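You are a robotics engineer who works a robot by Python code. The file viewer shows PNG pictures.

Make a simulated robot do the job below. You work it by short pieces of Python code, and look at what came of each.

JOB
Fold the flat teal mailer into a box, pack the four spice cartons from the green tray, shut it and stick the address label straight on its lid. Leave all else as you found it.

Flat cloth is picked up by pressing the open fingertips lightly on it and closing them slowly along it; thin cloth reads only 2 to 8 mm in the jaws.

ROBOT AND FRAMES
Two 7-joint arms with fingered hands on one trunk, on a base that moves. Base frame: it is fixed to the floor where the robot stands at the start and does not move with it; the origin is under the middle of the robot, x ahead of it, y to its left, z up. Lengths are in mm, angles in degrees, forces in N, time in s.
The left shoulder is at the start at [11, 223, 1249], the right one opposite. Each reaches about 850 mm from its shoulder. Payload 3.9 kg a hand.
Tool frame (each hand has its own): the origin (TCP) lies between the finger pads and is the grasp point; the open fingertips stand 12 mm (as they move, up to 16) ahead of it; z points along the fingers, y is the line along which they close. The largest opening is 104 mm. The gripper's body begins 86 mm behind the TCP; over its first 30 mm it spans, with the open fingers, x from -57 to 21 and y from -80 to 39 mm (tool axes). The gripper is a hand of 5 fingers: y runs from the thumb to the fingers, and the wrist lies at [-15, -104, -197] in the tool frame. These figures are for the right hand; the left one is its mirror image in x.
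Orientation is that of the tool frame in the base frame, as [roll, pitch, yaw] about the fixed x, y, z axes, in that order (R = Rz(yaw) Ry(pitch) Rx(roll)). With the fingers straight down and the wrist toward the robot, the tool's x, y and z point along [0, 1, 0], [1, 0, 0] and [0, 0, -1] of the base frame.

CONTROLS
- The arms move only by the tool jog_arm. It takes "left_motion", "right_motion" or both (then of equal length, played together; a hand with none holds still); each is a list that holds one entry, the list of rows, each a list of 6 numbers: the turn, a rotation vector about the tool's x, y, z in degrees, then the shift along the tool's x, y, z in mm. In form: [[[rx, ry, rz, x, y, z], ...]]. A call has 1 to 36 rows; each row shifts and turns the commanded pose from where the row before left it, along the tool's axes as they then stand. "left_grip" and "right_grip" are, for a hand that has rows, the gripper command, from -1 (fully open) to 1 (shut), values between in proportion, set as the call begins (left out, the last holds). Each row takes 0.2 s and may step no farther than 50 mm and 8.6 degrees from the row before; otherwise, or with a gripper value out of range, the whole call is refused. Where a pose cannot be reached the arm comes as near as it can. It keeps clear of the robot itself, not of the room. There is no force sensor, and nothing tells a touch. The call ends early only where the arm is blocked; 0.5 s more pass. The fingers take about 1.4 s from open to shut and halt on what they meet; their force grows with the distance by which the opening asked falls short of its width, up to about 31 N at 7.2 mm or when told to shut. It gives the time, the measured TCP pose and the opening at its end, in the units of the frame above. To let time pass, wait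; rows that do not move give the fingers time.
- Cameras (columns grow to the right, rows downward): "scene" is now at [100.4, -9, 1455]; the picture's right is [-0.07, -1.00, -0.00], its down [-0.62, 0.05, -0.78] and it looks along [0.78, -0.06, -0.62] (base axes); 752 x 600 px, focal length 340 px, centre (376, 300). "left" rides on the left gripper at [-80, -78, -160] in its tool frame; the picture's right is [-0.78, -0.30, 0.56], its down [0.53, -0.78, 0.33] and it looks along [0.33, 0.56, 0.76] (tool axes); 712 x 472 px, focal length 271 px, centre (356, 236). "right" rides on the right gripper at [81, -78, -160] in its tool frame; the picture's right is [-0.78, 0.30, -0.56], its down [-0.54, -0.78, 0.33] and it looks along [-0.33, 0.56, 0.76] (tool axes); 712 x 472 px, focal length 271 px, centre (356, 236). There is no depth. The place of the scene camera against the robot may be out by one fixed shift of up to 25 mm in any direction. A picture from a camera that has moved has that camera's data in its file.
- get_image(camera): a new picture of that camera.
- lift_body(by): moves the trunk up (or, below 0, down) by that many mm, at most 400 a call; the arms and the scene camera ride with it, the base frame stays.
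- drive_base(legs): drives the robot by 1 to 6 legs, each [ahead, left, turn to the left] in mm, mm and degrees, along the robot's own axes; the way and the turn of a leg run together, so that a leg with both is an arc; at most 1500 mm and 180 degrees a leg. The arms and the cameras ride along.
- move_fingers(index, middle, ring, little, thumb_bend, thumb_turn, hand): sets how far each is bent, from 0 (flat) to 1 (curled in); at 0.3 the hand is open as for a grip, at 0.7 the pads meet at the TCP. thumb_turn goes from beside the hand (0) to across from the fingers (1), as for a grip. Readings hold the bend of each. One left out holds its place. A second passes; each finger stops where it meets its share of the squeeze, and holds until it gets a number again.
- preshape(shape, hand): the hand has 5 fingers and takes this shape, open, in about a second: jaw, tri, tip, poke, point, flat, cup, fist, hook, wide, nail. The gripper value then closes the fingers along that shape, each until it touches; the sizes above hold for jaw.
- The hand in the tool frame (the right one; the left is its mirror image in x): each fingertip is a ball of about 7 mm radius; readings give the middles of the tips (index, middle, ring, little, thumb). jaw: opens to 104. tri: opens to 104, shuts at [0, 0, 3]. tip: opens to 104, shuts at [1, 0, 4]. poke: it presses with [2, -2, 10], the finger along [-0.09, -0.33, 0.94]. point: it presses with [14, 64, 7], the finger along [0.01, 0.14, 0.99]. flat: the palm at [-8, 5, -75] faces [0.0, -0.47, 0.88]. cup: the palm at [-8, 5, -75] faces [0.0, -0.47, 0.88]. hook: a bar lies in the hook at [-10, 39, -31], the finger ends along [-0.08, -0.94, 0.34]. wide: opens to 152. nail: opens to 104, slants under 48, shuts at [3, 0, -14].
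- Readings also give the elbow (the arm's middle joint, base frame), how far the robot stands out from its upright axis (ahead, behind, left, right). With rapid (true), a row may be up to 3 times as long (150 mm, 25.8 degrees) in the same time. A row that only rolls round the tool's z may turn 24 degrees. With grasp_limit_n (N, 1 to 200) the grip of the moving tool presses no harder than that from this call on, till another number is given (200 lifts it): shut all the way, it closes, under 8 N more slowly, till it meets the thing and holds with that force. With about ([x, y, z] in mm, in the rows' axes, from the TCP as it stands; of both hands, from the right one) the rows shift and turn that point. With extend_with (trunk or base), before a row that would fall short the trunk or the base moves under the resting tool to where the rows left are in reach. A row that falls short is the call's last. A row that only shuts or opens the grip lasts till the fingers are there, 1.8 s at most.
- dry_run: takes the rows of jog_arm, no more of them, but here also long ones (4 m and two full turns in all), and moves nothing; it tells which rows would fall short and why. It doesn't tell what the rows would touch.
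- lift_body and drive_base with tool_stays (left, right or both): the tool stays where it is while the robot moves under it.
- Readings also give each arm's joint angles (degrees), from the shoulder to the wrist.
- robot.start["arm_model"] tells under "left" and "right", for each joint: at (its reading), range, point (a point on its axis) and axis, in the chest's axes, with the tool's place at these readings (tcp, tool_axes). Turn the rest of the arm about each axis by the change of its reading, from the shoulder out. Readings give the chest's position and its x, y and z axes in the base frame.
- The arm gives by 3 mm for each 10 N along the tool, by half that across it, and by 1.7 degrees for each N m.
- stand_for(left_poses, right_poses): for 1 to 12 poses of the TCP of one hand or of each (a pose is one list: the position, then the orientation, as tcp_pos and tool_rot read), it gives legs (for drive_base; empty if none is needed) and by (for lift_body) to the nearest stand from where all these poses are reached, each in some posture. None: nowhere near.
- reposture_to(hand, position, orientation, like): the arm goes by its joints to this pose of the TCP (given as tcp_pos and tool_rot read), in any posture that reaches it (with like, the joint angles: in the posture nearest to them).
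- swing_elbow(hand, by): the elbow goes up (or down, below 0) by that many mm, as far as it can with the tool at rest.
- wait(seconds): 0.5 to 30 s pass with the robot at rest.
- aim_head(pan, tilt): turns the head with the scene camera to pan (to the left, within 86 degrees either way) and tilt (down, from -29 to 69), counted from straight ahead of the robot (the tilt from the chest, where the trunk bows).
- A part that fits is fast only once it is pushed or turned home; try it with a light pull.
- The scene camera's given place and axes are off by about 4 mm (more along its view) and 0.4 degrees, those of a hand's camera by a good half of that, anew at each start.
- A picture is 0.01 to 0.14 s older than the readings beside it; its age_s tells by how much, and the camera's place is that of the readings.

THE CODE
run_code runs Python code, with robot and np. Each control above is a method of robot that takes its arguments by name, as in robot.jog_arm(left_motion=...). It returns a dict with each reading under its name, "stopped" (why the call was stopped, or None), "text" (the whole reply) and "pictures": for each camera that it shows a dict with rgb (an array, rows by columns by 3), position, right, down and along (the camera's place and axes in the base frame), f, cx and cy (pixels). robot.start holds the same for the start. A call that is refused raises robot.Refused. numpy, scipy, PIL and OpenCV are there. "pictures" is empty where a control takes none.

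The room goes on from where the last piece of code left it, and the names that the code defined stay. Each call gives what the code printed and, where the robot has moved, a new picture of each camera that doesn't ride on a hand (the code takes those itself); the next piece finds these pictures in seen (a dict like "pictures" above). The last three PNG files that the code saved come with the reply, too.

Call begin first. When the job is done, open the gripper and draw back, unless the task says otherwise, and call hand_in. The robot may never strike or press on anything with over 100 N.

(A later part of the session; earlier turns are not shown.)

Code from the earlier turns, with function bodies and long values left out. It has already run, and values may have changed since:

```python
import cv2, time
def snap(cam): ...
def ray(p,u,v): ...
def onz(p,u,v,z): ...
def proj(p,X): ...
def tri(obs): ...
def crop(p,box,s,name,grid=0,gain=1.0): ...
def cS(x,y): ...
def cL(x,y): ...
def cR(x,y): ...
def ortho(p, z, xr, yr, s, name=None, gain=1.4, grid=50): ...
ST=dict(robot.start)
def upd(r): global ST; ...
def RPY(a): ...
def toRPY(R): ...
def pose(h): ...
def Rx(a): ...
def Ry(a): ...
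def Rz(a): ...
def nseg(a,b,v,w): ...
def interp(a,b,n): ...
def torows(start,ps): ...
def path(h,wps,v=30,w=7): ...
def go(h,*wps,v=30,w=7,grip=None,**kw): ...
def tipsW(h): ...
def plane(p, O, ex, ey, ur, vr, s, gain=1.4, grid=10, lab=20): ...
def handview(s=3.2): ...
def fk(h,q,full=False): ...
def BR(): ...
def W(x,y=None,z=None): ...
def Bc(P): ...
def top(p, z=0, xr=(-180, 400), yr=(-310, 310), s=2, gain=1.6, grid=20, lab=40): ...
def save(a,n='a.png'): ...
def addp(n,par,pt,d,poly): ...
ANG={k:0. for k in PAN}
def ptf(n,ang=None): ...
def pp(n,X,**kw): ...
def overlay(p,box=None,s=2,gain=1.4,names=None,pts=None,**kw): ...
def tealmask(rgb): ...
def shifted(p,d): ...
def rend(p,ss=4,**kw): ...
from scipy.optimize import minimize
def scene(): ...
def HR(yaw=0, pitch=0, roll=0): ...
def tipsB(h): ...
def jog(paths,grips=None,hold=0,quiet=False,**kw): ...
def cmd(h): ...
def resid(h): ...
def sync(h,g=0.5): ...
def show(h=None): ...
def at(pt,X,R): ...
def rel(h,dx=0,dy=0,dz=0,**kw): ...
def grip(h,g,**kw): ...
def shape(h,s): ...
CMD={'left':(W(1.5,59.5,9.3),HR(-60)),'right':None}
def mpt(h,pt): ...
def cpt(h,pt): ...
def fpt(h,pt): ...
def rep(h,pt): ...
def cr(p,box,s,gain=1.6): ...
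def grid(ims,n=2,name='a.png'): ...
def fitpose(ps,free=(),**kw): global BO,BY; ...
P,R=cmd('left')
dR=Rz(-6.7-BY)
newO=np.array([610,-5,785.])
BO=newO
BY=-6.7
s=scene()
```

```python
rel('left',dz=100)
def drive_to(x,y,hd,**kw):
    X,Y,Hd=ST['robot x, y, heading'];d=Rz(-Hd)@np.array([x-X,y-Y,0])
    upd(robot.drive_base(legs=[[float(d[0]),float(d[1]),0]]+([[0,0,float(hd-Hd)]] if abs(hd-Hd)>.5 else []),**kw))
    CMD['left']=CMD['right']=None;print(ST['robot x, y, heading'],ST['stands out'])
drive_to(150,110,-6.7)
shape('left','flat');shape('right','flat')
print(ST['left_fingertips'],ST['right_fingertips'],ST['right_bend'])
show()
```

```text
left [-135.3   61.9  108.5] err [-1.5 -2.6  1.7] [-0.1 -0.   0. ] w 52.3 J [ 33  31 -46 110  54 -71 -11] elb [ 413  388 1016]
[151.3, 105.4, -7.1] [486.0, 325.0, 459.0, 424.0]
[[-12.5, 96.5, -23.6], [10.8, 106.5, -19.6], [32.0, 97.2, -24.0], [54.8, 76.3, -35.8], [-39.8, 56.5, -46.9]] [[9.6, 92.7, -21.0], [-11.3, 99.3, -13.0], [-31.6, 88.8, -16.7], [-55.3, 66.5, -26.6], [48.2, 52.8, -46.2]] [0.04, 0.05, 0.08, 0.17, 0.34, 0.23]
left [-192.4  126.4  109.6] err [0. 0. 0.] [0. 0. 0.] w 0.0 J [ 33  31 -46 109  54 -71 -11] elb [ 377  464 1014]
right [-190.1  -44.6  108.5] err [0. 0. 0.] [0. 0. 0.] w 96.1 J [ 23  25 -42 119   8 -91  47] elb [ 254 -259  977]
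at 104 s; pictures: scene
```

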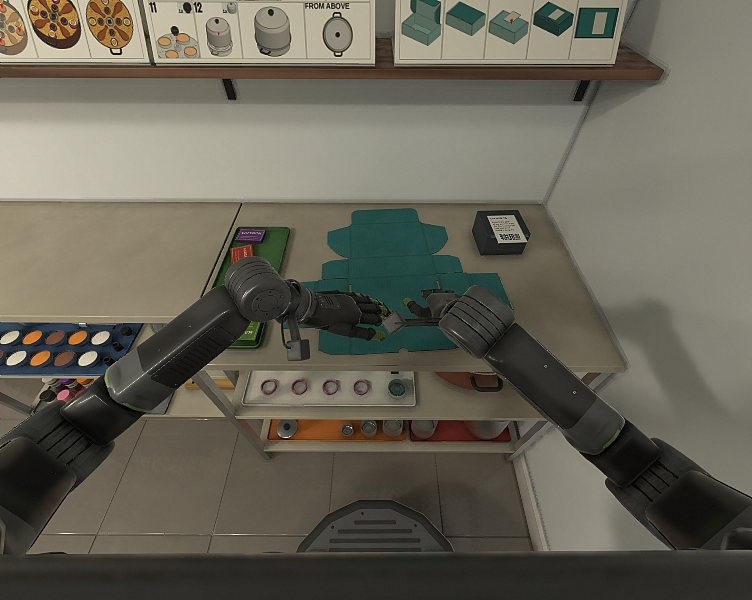

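```python
def go2(L,R,v=30,w=7,**kw):
    cur={h:cmd(h) for h in('left','right')};out={'left':[],'right':[]}
    for a,b in zip(L,R):
        t={}
        for h,q in(('left',a),('right',b)):
            if q is None: q=cur[h]
            if not isinstance(q,tuple): q=(q,cur[h][1])
            t[h]=(np.array(q[0],float),q[1])
        n=max(nseg(cur[h],t[h],v,w) for h in t)
        for h in t: out[h]+=interp(cur[h],t[h],n)
        cur=t
    return jog(out,**kw)
ML=np.array([10.8,106.5,-19.6]);MR=ML*[-1,1,1]
go2([at(ML,[30,140,70],HR(-12,-8))],[at(MR,[30,-130,70],HR(0,-8))])
print(ST['right_fingertips'])
go2([at(ML,[30,140,10],HR(-12,-8))],[at(MR,[30,-130,10],HR(0,-8))])
for z in(6,3,0):
    go2([at(ML,[30,140,z],HR(-12,-8))],[at(MR,[30,-130,z],HR(0,-8))],quiet=True)
    print(z,resid('left')[0],resid('right')[0],tipsB('left')[:,2],tipsB('right')[:,2],ST['left_fingertips'][1],ST['right_fingertips'][1])
```

```text
left [-78.6 150.   64.8] err [-0.5 -2.  -0.6] [ 0.2  0.1 -0. ] w 0.0 J [ 36  16 -42  88  20 -80  32] elb [ 395  382 1000]
right [ -76.7 -121.6   66.5] err [ 1.5 -2.4  1.1] [ 0.1  0.1 -0. ] w 96.1 J [ 36  25 -37  86  26 -77  28] elb [ 311 -264 1015]
[[11.0, 96.0, -24.9], [-10.6, 106.6, -19.3], [-33.0, 97.9, -24.3], [-54.9, 74.9, -35.7], [39.8, 56.8, -47.1]]
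left [-81.3 152.    4.4] err [-3.2  0.  -1. ] [ 0.2  0.2 -0. ] w 0.0 J [ 33  15 -44  80  17 -71  32] elb [383 377 988]
right [ -78.6 -120.4    9.8] err [-0.5 -1.2  4.4] [-0.  -0.  -0.1] w 96.1 J [ 33  22 -38  79  23 -68  27] elb [ 303 -249 1000]
6 [-1.9 -0.3 -0.8] [ 0.6 -0.4  1.3] [10.2  4.8 10.8 25.3 38.8] [13.8  6.8 13.  27.5 41.3] [10.8, 106.5, -19.6] [-10.6, 106.6, -19.3]
3 [-0.3 -0.5  0.2] [ 0.4 -1.8  1.4] [ 9.   3.8  9.8 24.2 37.2] [11.1  4.1 10.2 24.7 38.5] [10.8, 106.5, -19.6] [-10.6, 106.6, -19.3]
0 [-1.5  1.  -0.4] [0.  1.  1.7] [ 5.5  2.3  6.4 20.8 33.7] [ 8.8  3.9  7.8 22.2 36.1] [9.9, 107.7, -21.7] [-10.4, 107.4, -21.6]
at 110 s; pictures: scene
```

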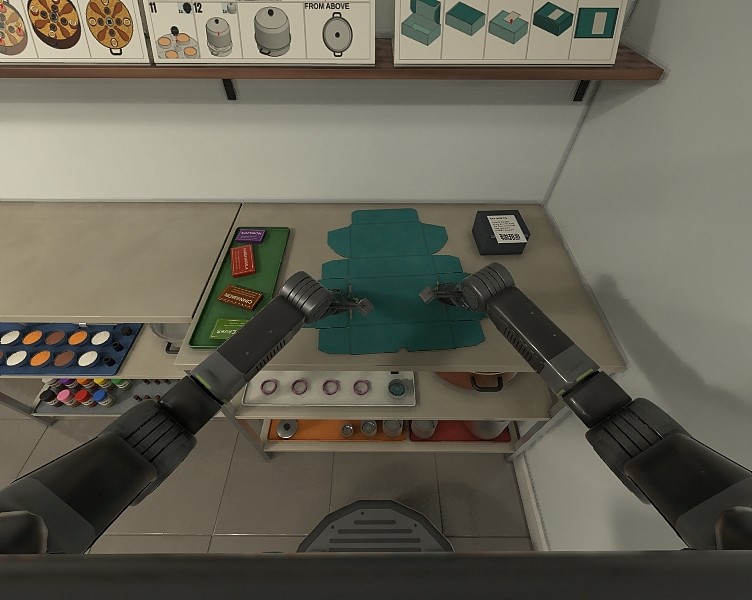

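```python
def drag(newO,newY,hands=('left','right'),v=10,**kw):
    global BO,BY
    dR=Rz(newY-BY);newO=np.array([newO[0],newO[1],BO[2]])
    t={h:(newO+dR@(cmd(h)[0]-BO),dR@cmd(h)[1]) if h in hands else None for h in('left','right')}
    if len(hands)==2: go2([t['left']],[t['right']],v=v,**kw)
    else: go(hands[0],t[hands[0]],v=v,**kw)
    BO=newO;BY=newY
go2([cmd('left')[0]-[0,0,2]],[cmd('right')[0]-[0,0,3]],quiet=True)
drag([707,-14],-4)
s=scene();fitpose([s]);save(overlay(s,(230,190,560,440),3))
```

```text
left [-112.4  155.5   -3.4] err [2.4 0.  3.2] [ 0.1 -0.8 -0. ] w 0.0 J [ 28  18 -44  88  15 -71  34] elb [356 394 978]
right [-119.2 -115.9   -5.3] err [ 2.  -0.4  2.3] [-0.  -0.9 -0.2] w 96.1 J [ 26  26 -39  88  19 -68  33] elb [ 266 -259  983]
fit [726.1 -16.6 785. ] -1.92 {} 1864
at 112 s; pictures: scene, a.png
```

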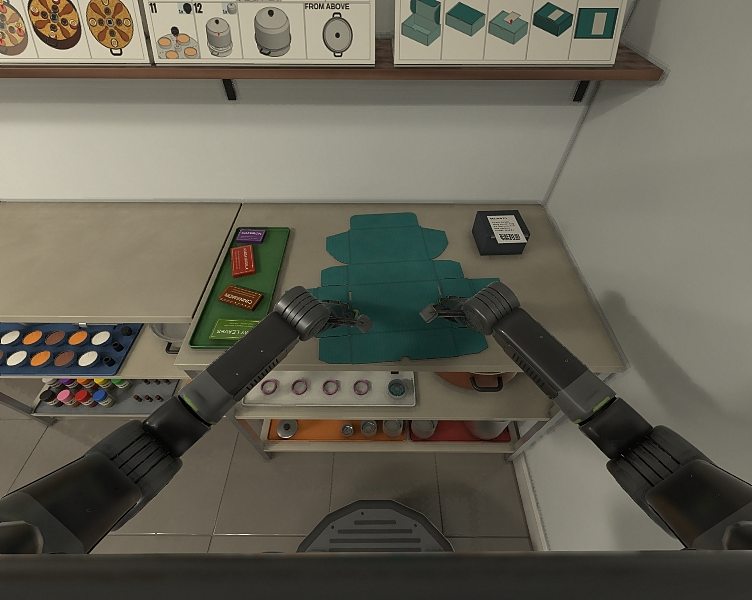

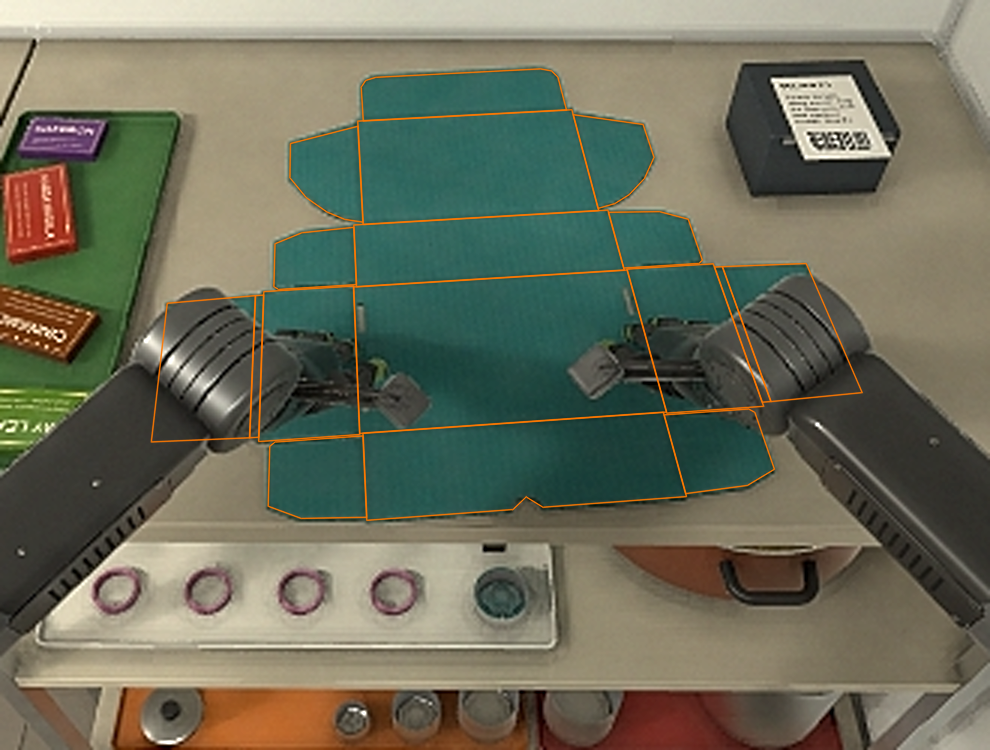

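```python
go2([cmd('left')[0]-[0,0,1.5]],[cmd('right')[0]-[0,0,3]],quiet=True)
print(ST['left_fingertips'],ST['right_fingertips'])
drag([680,-12],-6.7)
print(ST['left_fingertips'],ST['right_fingertips'])
s=scene();fitpose([s]);save(overlay(s,(230,190,560,440),3))
print(tipsB('left'),tipsB('right'))
```

```text
[[-12.5, 96.5, -23.6], [11.2, 107.6, -20.1], [32.7, 97.9, -24.3], [54.8, 76.3, -35.8], [-39.8, 56.5, -46.9]] [[11.0, 96.0, -24.9], [-9.6, 107.1, -21.0], [-33.0, 97.9, -24.3], [-54.9, 74.9, -35.7], [39.8, 56.8, -47.1]]
left [-123.8  166.    -4.4] err [ 0.7 -0.9  3.7] [-0.4 -1.   0.2] w 0.0 J [ 24  23 -46  95  17 -70  32] elb [340 425 974]
right [-152.8 -102.4   -5.6] err [ 4.3 -0.1  5. ] [-0.5 -1.6  0.4] w 96.1 J [ 18  28 -38 100  12 -73  42] elb [ 224 -265  969]
[[-12.5, 96.5, -23.6], [11.2, 107.6, -20.1], [32.7, 97.9, -24.3], [54.8, 76.3, -35.8], [-39.8, 56.5, -46.9]] [[11.0, 96.0, -24.9], [-10.9, 106.3, -18.7], [-33.0, 97.9, -24.3], [-54.9, 74.9, -35.7], [39.8, 56.8, -47.1]]
fit [705.3 -15.2 785. ] -2.33 {} 1894
[[-14.5 121.7   7.4]
 [  3.  140.9   2.6]
 [  1.1 164.1   8. ]
 [-11.  191.4  22. ]
 [-58.1 107.3  35.4]] [[ -32.4 -103.5    8.4]
 [ -25.2 -126.3    1.2]
 [ -35.3 -147.5    7.8]
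 [ -59.  -166.9   21.8]
 [ -65.6  -70.9   34.7]]
at 114 s; pictures: scene, a.png
```

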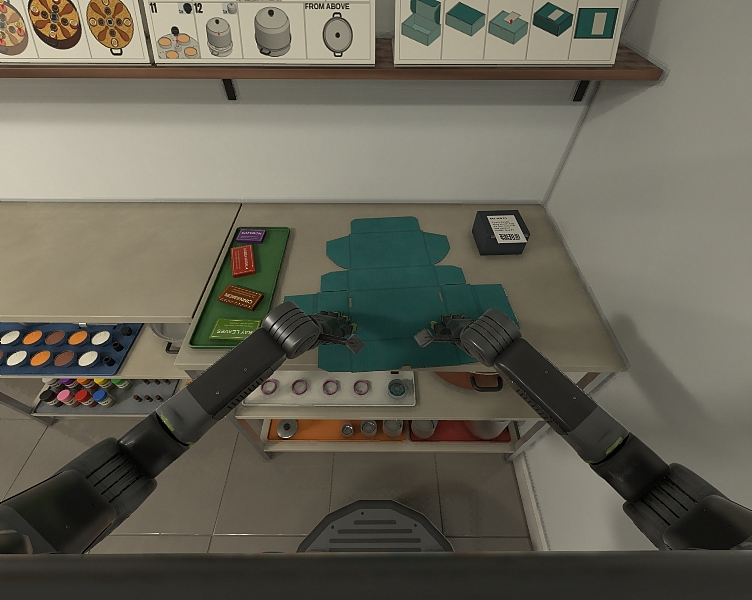

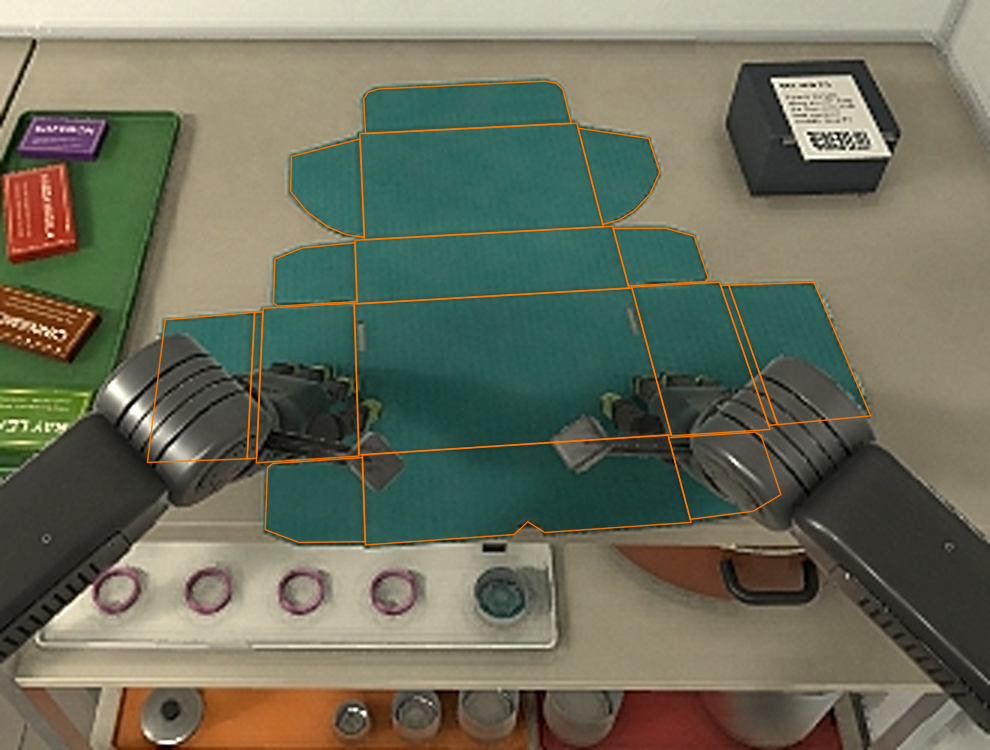

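```python
def stroke(x0,dl,dr,dy=0,z=-2,yl=140,yr=-140):
    go2([cmd('left')[0]+[0,0,25]],[cmd('right')[0]+[0,0,25]],quiet=True)
    go2([at(ML,[x0,yl,20],HR(-12,-8))],[at(MR,[x0,yr,20],HR(0,-8))],quiet=True)
    go2([at(ML,[x0,yl,z],HR(-12,-8))],[at(MR,[x0,yr,z-1],HR(0,-8))],v=10,quiet=True)
    go2([at(ML,[x0-dl,yl+dy,z],HR(-12,-8))],[at(MR,[x0-dr,yr+dy,z-1],HR(0,-8))],v=10)
stroke(120,70,125,10,yl=100,yr=-140)
BO=BO-[50,0,0];BY-=2
s=scene();fitpose([s]);save(overlay(s,(230,190,560,440),3))
```

```text
left [-59.1 120.7  -3.6] err [-1.  -1.3  3. ] [-0.3 -1.5 -0.3] w 0.0 J [ 30  13 -46  82  12 -70  36] elb [371 363 980]
right [-111.1 -117.3   -3.9] err [2.1 1.9 3.7] [-0.3 -1.3 -0.2] w 96.1 J [ 21  29 -38  95  19 -69  34] elb [ 236 -277  981]
fit [640.2  18.7 785. ] -16.33 {} 1810
at 121 s; pictures: scene, a.png
```

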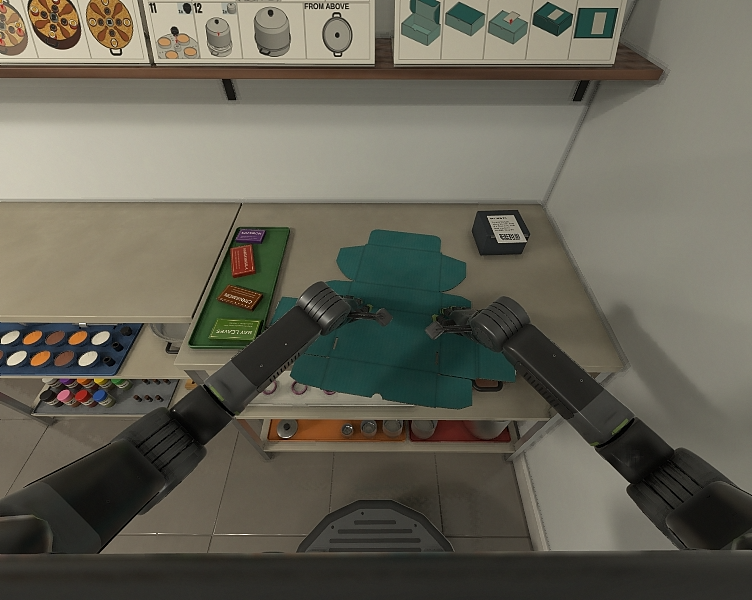

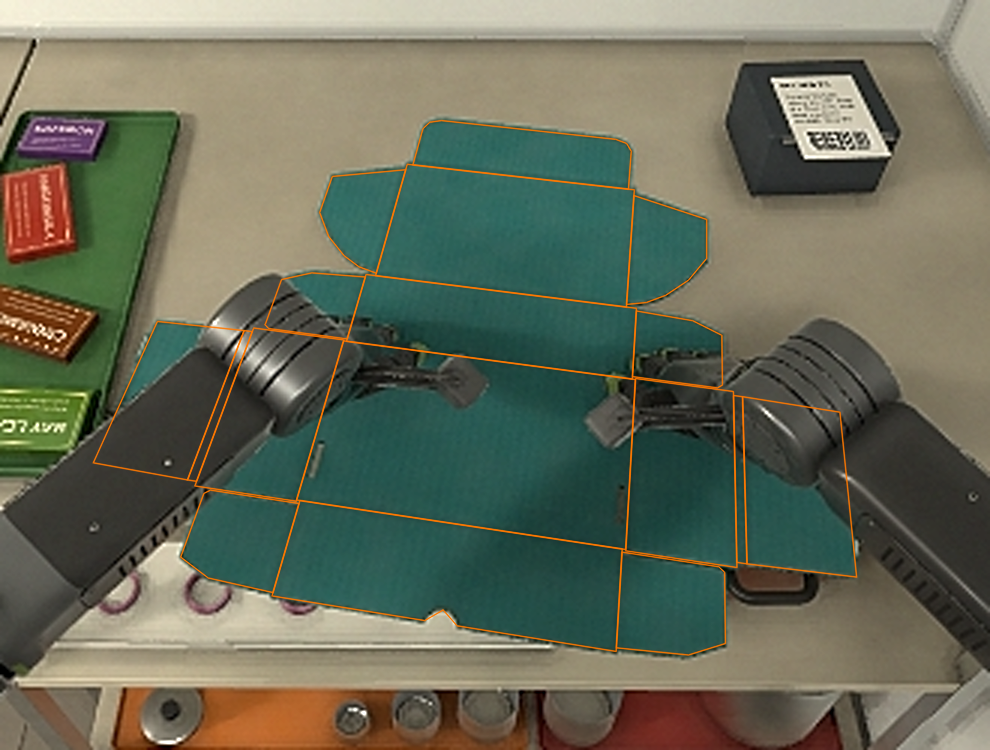

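```python
drag([615,-8],-7.5)
s=scene();fitpose([s]);save(overlay(s,(230,190,560,440),3));print(tipsB('left')[1],tipsB('right')[1])
```

```text
left [-43.5  54.1  -5.5] err [0.7 0.  1.1] [ 0.3 -1.5 -0. ] w 0.0 J [ 26   9 -47  87   2 -78  49] elb [350 345 963]
right [  -0.5 -186.6   -1.4] err [0.8 2.9 6.2] [ 0.3 -1.1  0.6] w 96.1 J [ 22  35 -37  94  30 -63  21] elb [ 233 -303 1000]
fit [632.1  10.3 785. ] -14.54 {} 1755
[69.  93.   1.6] [ 101.3 -147.5    4.3]
at 123 s; pictures: scene, a.png
```

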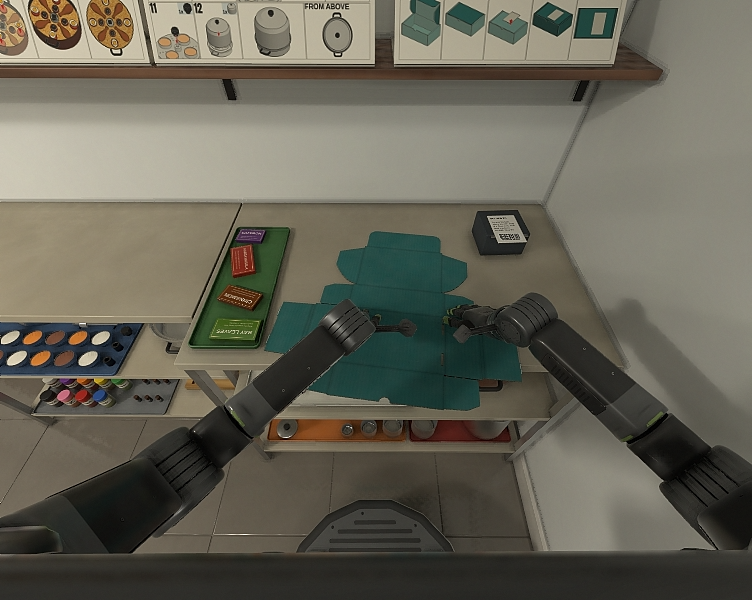

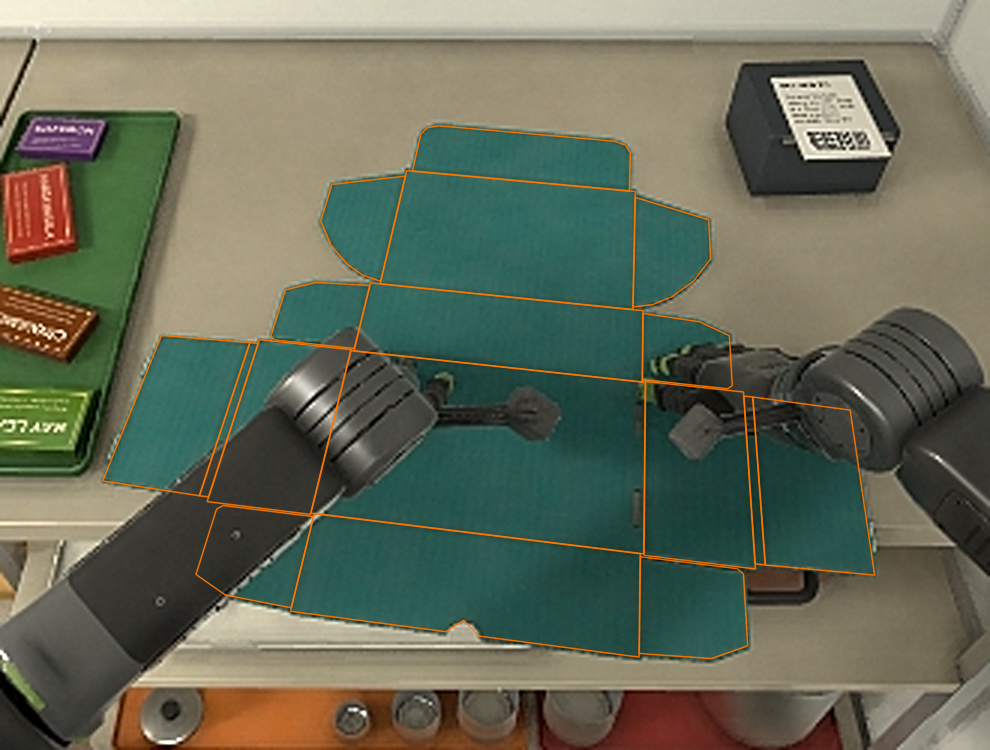

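```python
go2([cmd('left')[0]+[0,0,50]],[cmd('right')[0]+[0,0,50]],quiet=True)
drive_to(90,110,-7)
shape('left','jaw');shape('right','nail')
go2([(W(15,70,50),HR(-50))],[(W(-180,-120,90),HR(0,10))],grips={'left':0,'right':0.2})
def dry(h,ps):
    rows=torows(cmd(h),ps)
    k=max(1,int(np.ceil(len(ps)/36)))
    if k>1: rows=torows(cmd(h),ps[k-1::k])
    print(robot.dry_run(**{h+'_motion':[rows]})['text'].split('fingertips at')[0])
TH=np.array([1,-29,-15.])
def farc(th,r=60,off=11,y=-50):
    t=np.radians(th)
    X=[-76-r*np.cos(t)-off*np.sin(t),y,-2+r*np.sin(t)-off*np.cos(t)]
    return at(TH,X,HR(0,np.interp(th,[0,90],[35,12])))
pre=at(TH,[-180,-50,-16],HR(0,35))
dry('right',path('right',[pre]+[farc(t) for t in range(0,121,15)]))
```

```text
[90.0, 110.1, -6.8] [582.0, 324.0, 328.0, 491.0]
left [14.5 69.6 48.7] err [-0.5 -0.4 -1.3] [-0.2 -0.2 -0.3] w 51.5 J [ 48  11 -47  58  58 -58 -33] elb [ 383  350 1044]
right [-179.3 -120.1   90.6] err [ 0.7 -0.1  0.6] [ 0.1 -0.2  0. ] w 41.9 J [  4  26 -43 131 -17 -87  55] elb [  93 -251  950]
every row is in reach
right
at 130 s; pictures: scene
```

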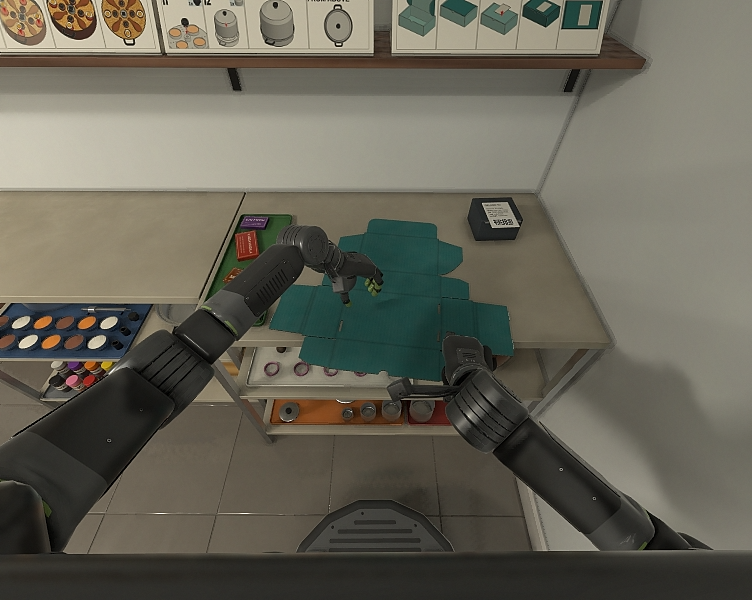

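```python
go('left',W(15,70,6.5),v=15)
go('right',at(TH,[-185,-50,40],HR(0,35)),pre)
go('right',at(TH,[-136,-50,-16],HR(0,35)),v=15)
a=snap('right')
go('right',*[farc(t) for t in (0,10,20,30)],v=8)
b=snap('right')
grid([overlay(a,s=1),overlay(b,s=1,F=30)],2)
save(overlay(scene(),(230,190,560,440),3,F=30),'b.png')
```

```text
left [15.  69.5  9.6] err [-0.  -0.5  3.1] [-0.  -0.3  0. ] w 52.0 J [ 47   8 -46  50  59 -53 -38] elb [ 378  332 1038]
right [-146.6  -51.4  -13.2] err [ 1.  -0.4 -1.5] [ 0.1 -0.2 -0.2] w 41.8 J [  2  17 -57  96 -63 -63  89] elb [  86 -192  930]
right [-103.   -51.3  -12.3] err [ 0.6 -0.3 -0.6] [ 0.2 -0.1 -0.2] w 41.8 J [  6  15 -54  92 -59 -60  88] elb [ 115 -187  934]
right [-99.6 -50.5  17.2] err [ 1.2  0.5 -1.3] [-0.1 -0.3 -0.1] w 42.5 J [  9  16 -52 100 -43 -65  74] elb [ 125 -195  934]
at 136 s; pictures: scene, a.png, b.png
```

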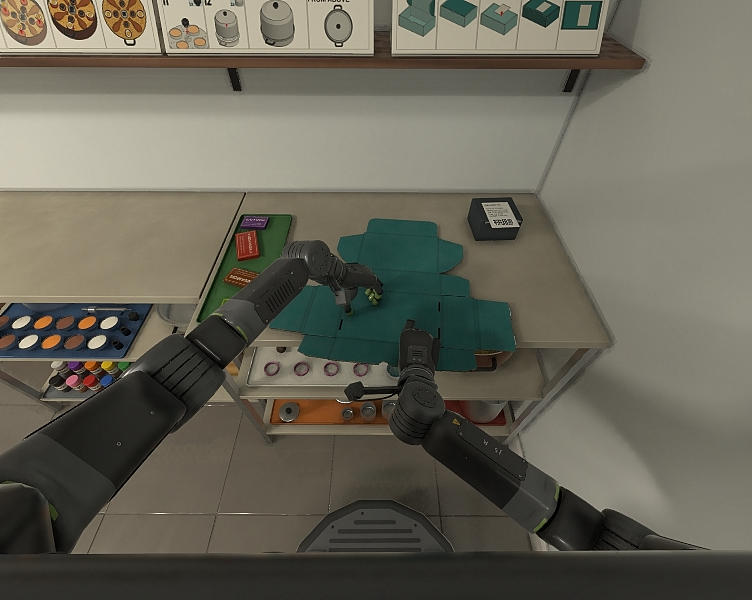

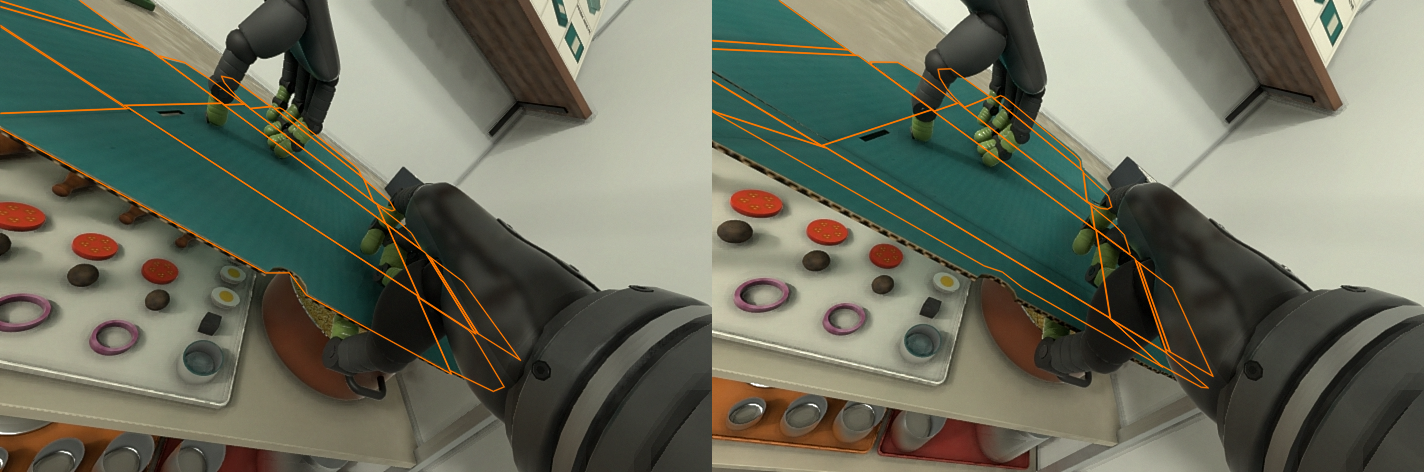

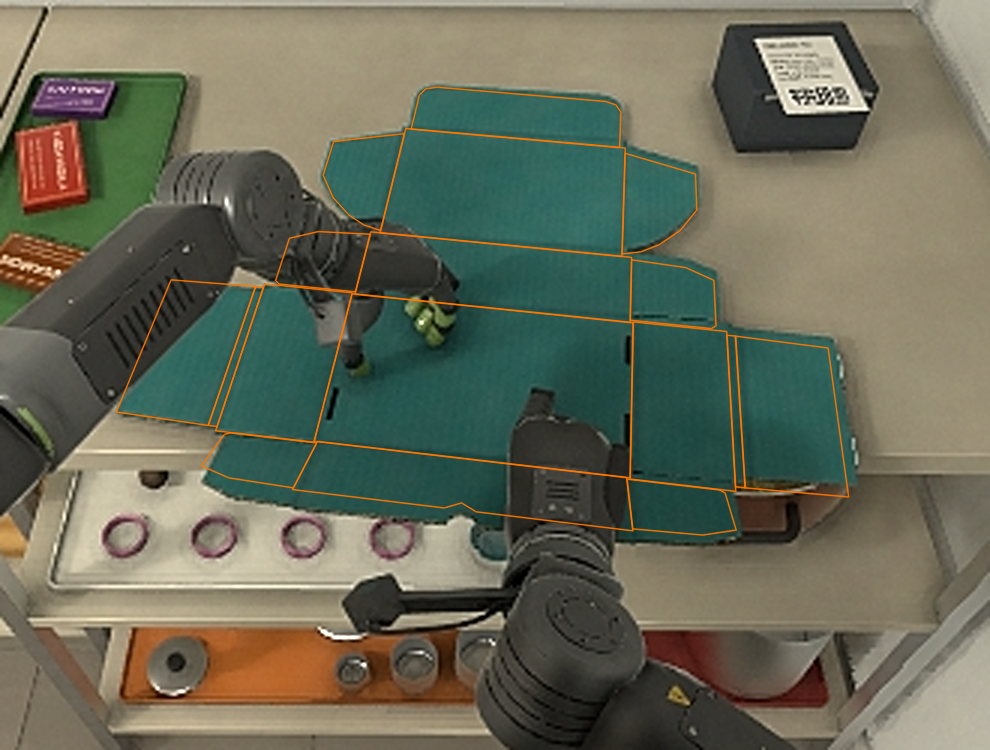

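```python
go('right',farc(15),at(TH,[-136,-50,-16],HR(0,35)),v=10)
a=snap('right')
rel('left',dz=15,quiet=True)
go('left',(W(35,30,22),HR(-62)),W(35,30,6),v=15)
go('right',at(TH,[-136,-25,-16],HR(0,35)),v=10)
b=snap('right')
grid([overlay(a,s=1),overlay(b,s=1)],2)
save(overlay(scene(),(230,190,560,440),3),'b.png')
```

```text
right [-99.5 -48.8 -11.5] err [4.2 2.2 0.2] [-0.1 -0.4 -0.1] w 41.4 J [  7  15 -54  91 -60 -60  88] elb [ 117 -186  935]
left [36.6 28.9 10.1] err [ 1.6 -1.1  4.1] [-0.2 -0.2 -0.1] w 52.0 J [ 58  -5 -48  21  73 -53 -65] elb [ 405  255 1090]
right [-100.6  -24.7  -10.8] err [3.  1.3 0.9] [-0.2 -0.4 -0.1] w 41.6 J [  8  11 -55  88 -60 -60  87] elb [ 125 -165  928]
at 141 s; pictures: scene, a.png, b.png
```

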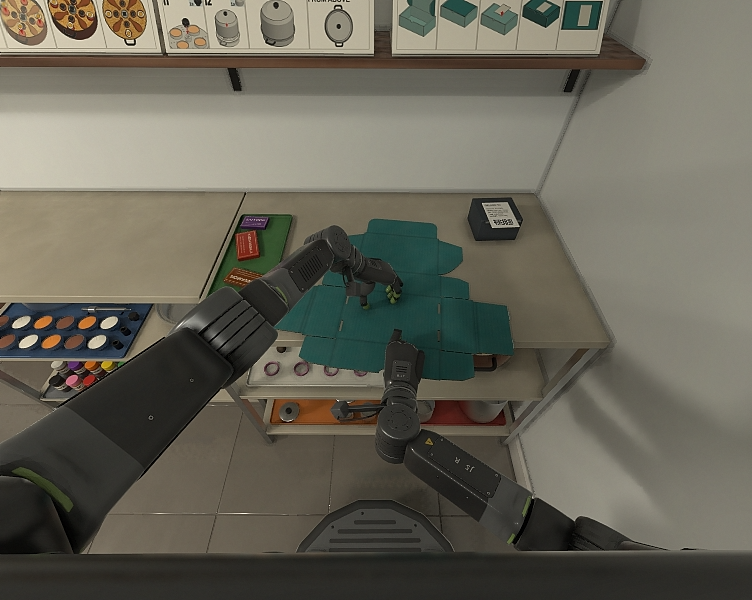

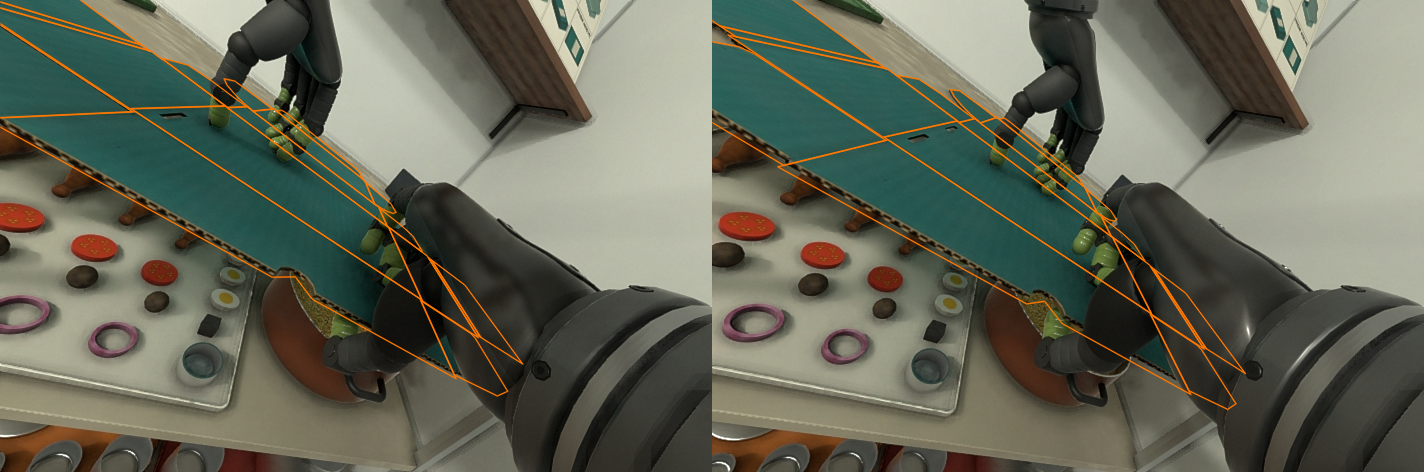

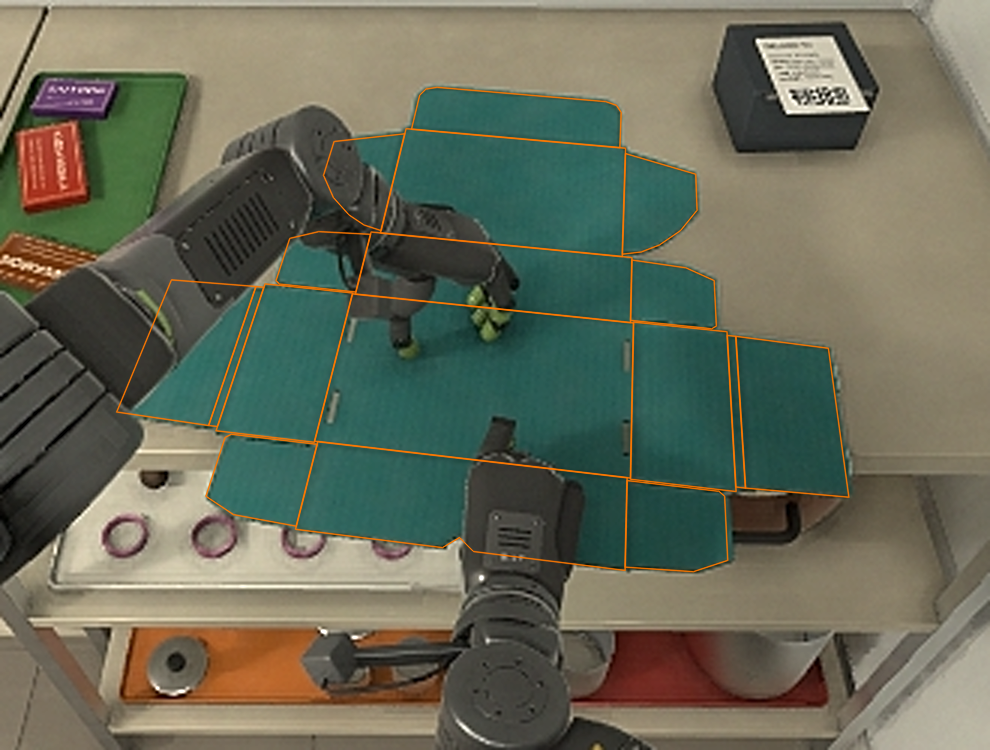

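```python
go('right',*[farc(t,y=-25) for t in range(0,51,10)],v=8)
a=snap('right');s1=scene()
go('right',*[farc(t,y=-25) for t in list(range(60,91,10))+[97]],v=8)
b=snap('right');s2=scene()
go('right',*[farc(t,y=-25) for t in range(90,29,-10)],v=12)
c=snap('right');s3=scene()
grid([overlay(a,s=1,F=45),overlay(b,s=1,F=90),overlay(c,s=1,F=50),snap('left')['rgb']],2)
grid([overlay(s,(260,240,530,400),2.5,F=f) for s,f in((s1,45),(s2,90),(s3,50))],2,'b.png')
```

```text
right [-88.6 -26.5  32.1] err [ 1.9 -0.5 -1.9] [-0.1 -0.6  0. ] w 42.6 J [ 12  12 -50 100 -36 -68  66] elb [ 149 -170  936]
right [-46.8 -27.7  50.8] err [ 1.4 -1.7  0.5] [-0.2 -0.1  0.1] w 42.6 J [ 21   9 -43  95 -18 -74  54] elb [ 198 -164  952]
right [-99.2 -25.7  19.4] err [1.6 0.3 0.9] [-0.1  0.1 -0.1] w 42.4 J [  9  12 -51  98 -45 -65  72] elb [ 133 -172  931]
at 148 s; pictures: scene, a.png, b.png
```

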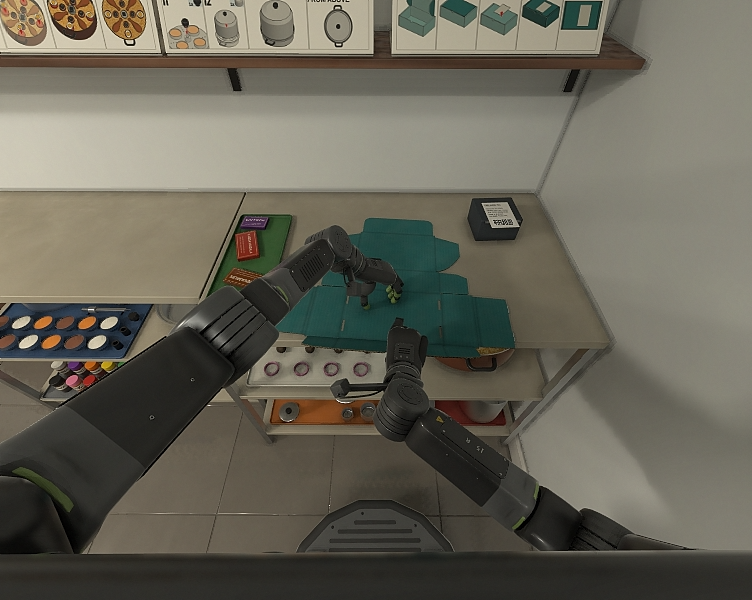

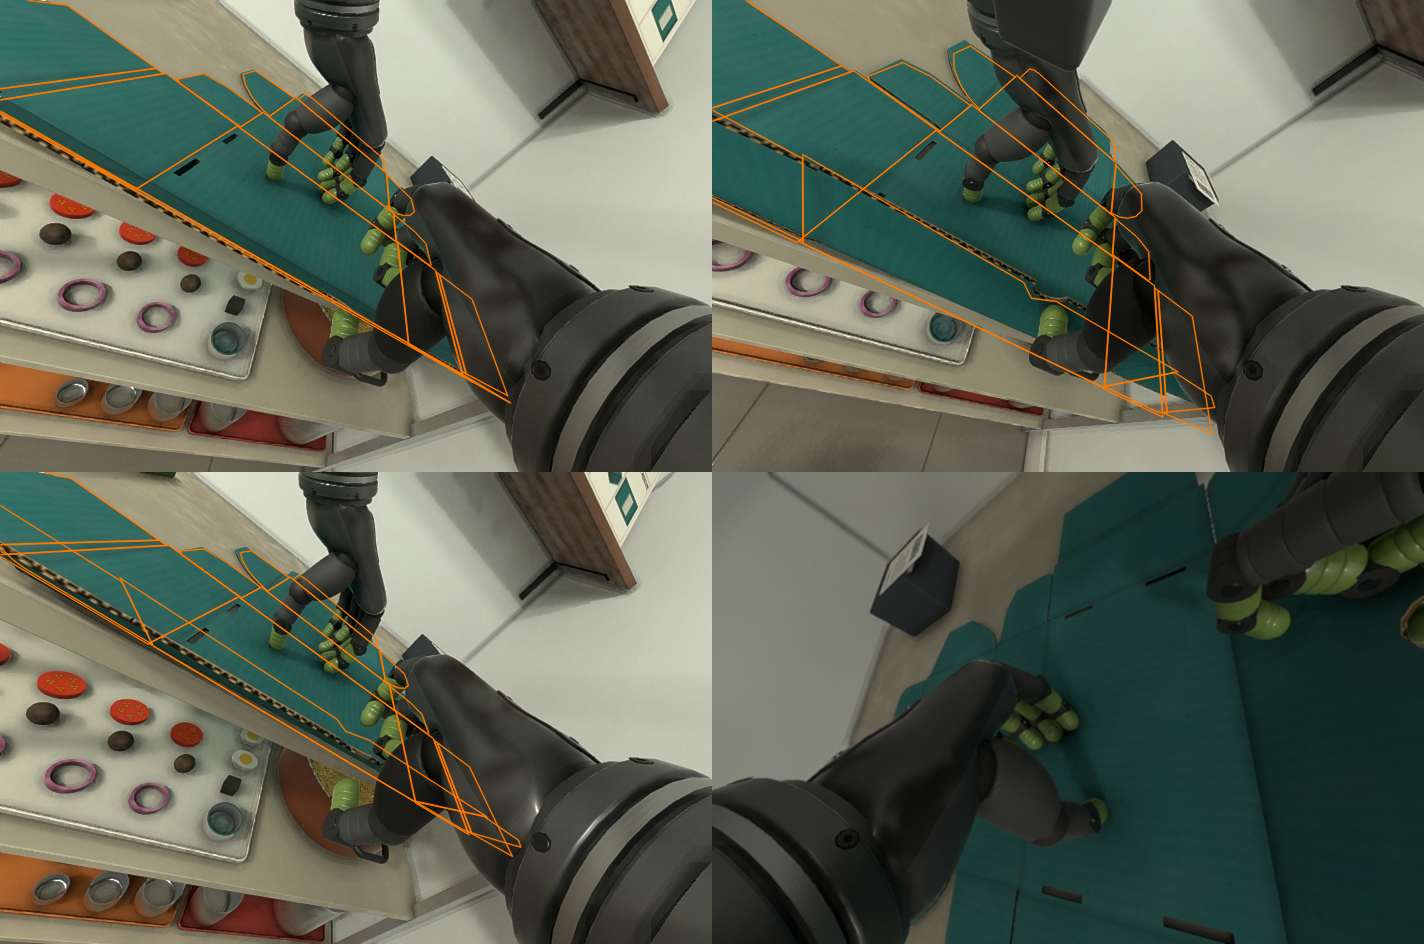

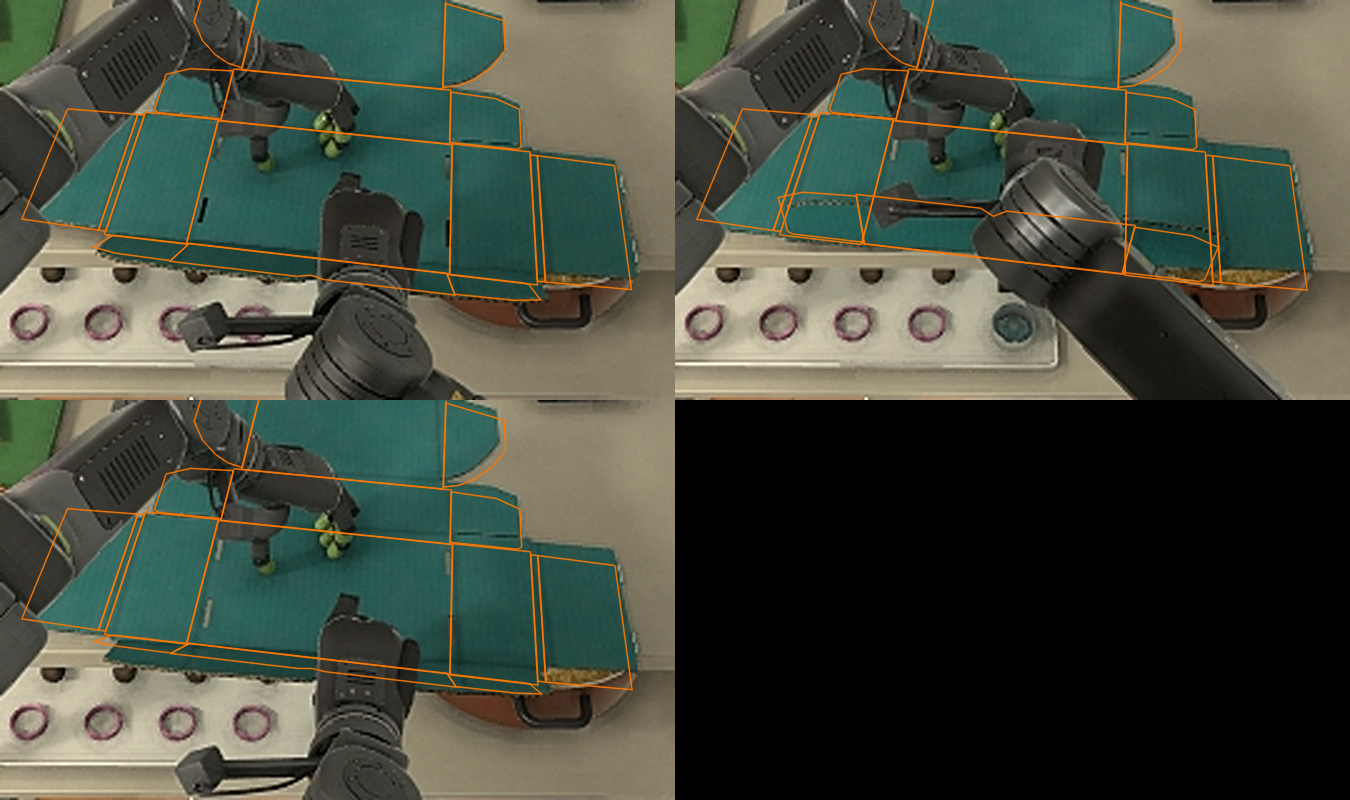

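```python
ANG['F']=40
fitpose([s3,c],free=('F',))
l1=snap('left')
upd(robot.wait(seconds=10))
c2=snap('right');l2=snap('left')
grid([overlay(c,s=1,names=['F','Fel','Fer']),overlay(c2,s=1,names=['F','Fel','Fer']),overlay(l1,s=1),overlay(l2,s=1)],2)
```

```text
fit [638.5   4.  785. ] -11.75 {'F': np.float64(38.9)} 2761
at 158 s; pictures: scene, a.png
```

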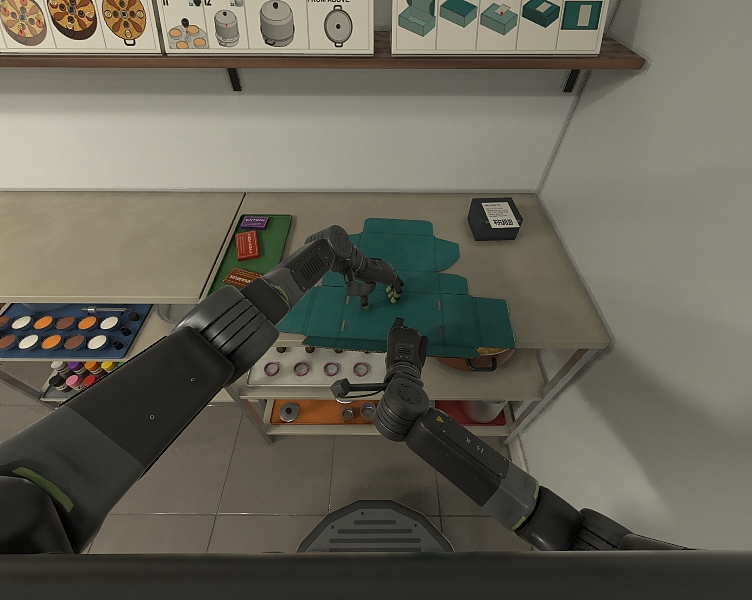

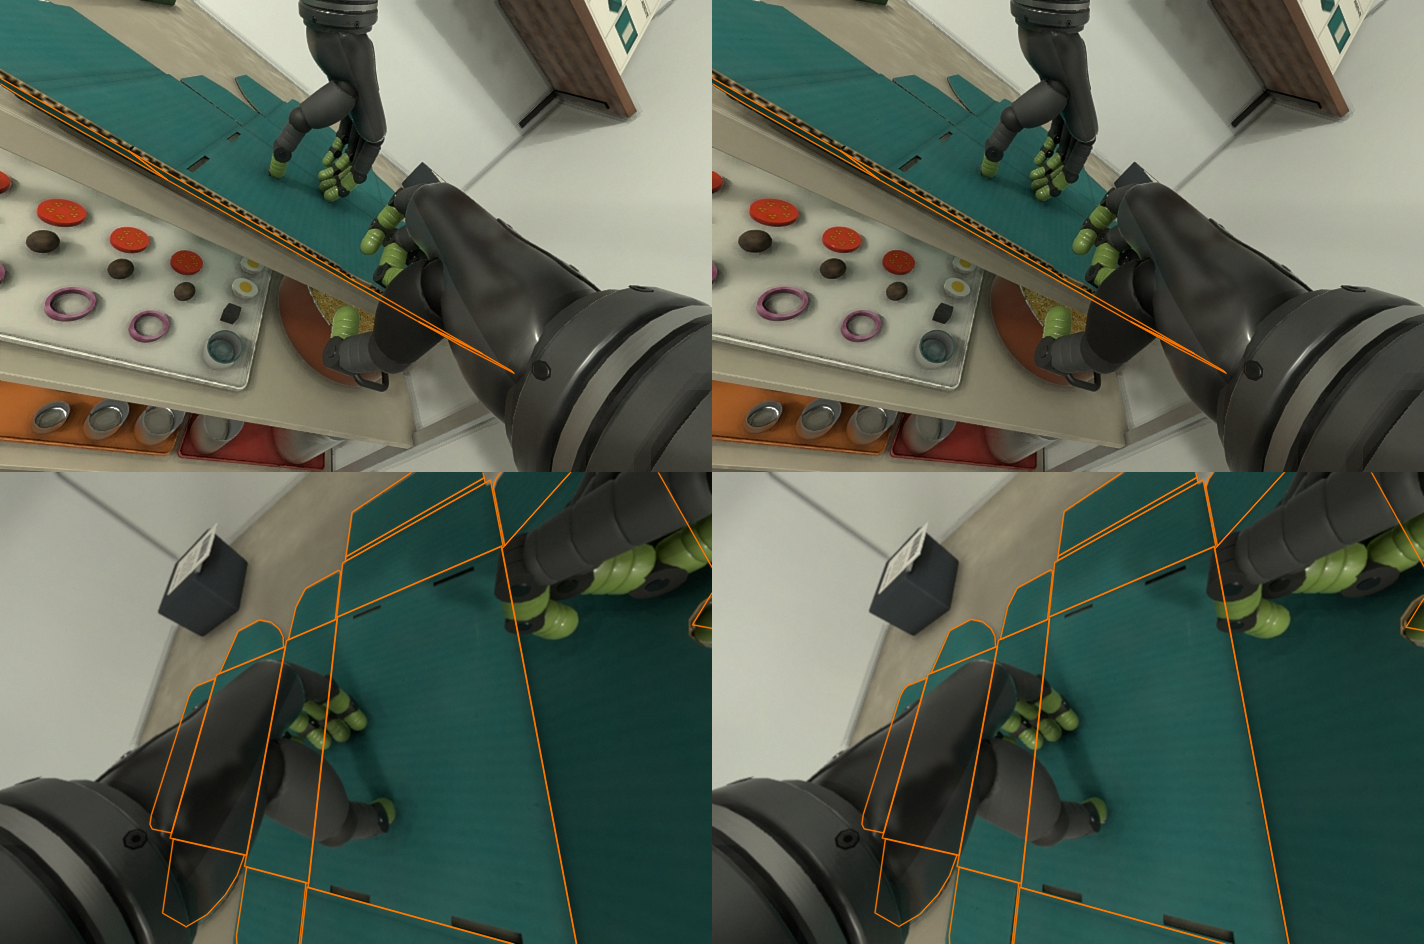

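```python
rel('right',dx=10,dz=20,v=8,quiet=True)
c=snap('right');l1=snap('left')
rel('right',dx=-5,dz=25,v=8,quiet=True)
c2=snap('right');l2=snap('left')
grid([overlay(c,s=1,names=['F','Fel','Fer']),overlay(c2,s=1,names=['F','Fel','Fer']),overlay(l1,s=1),overlay(l2,s=1)],2)
```

```text
at 160 s; pictures: scene, a.png
```

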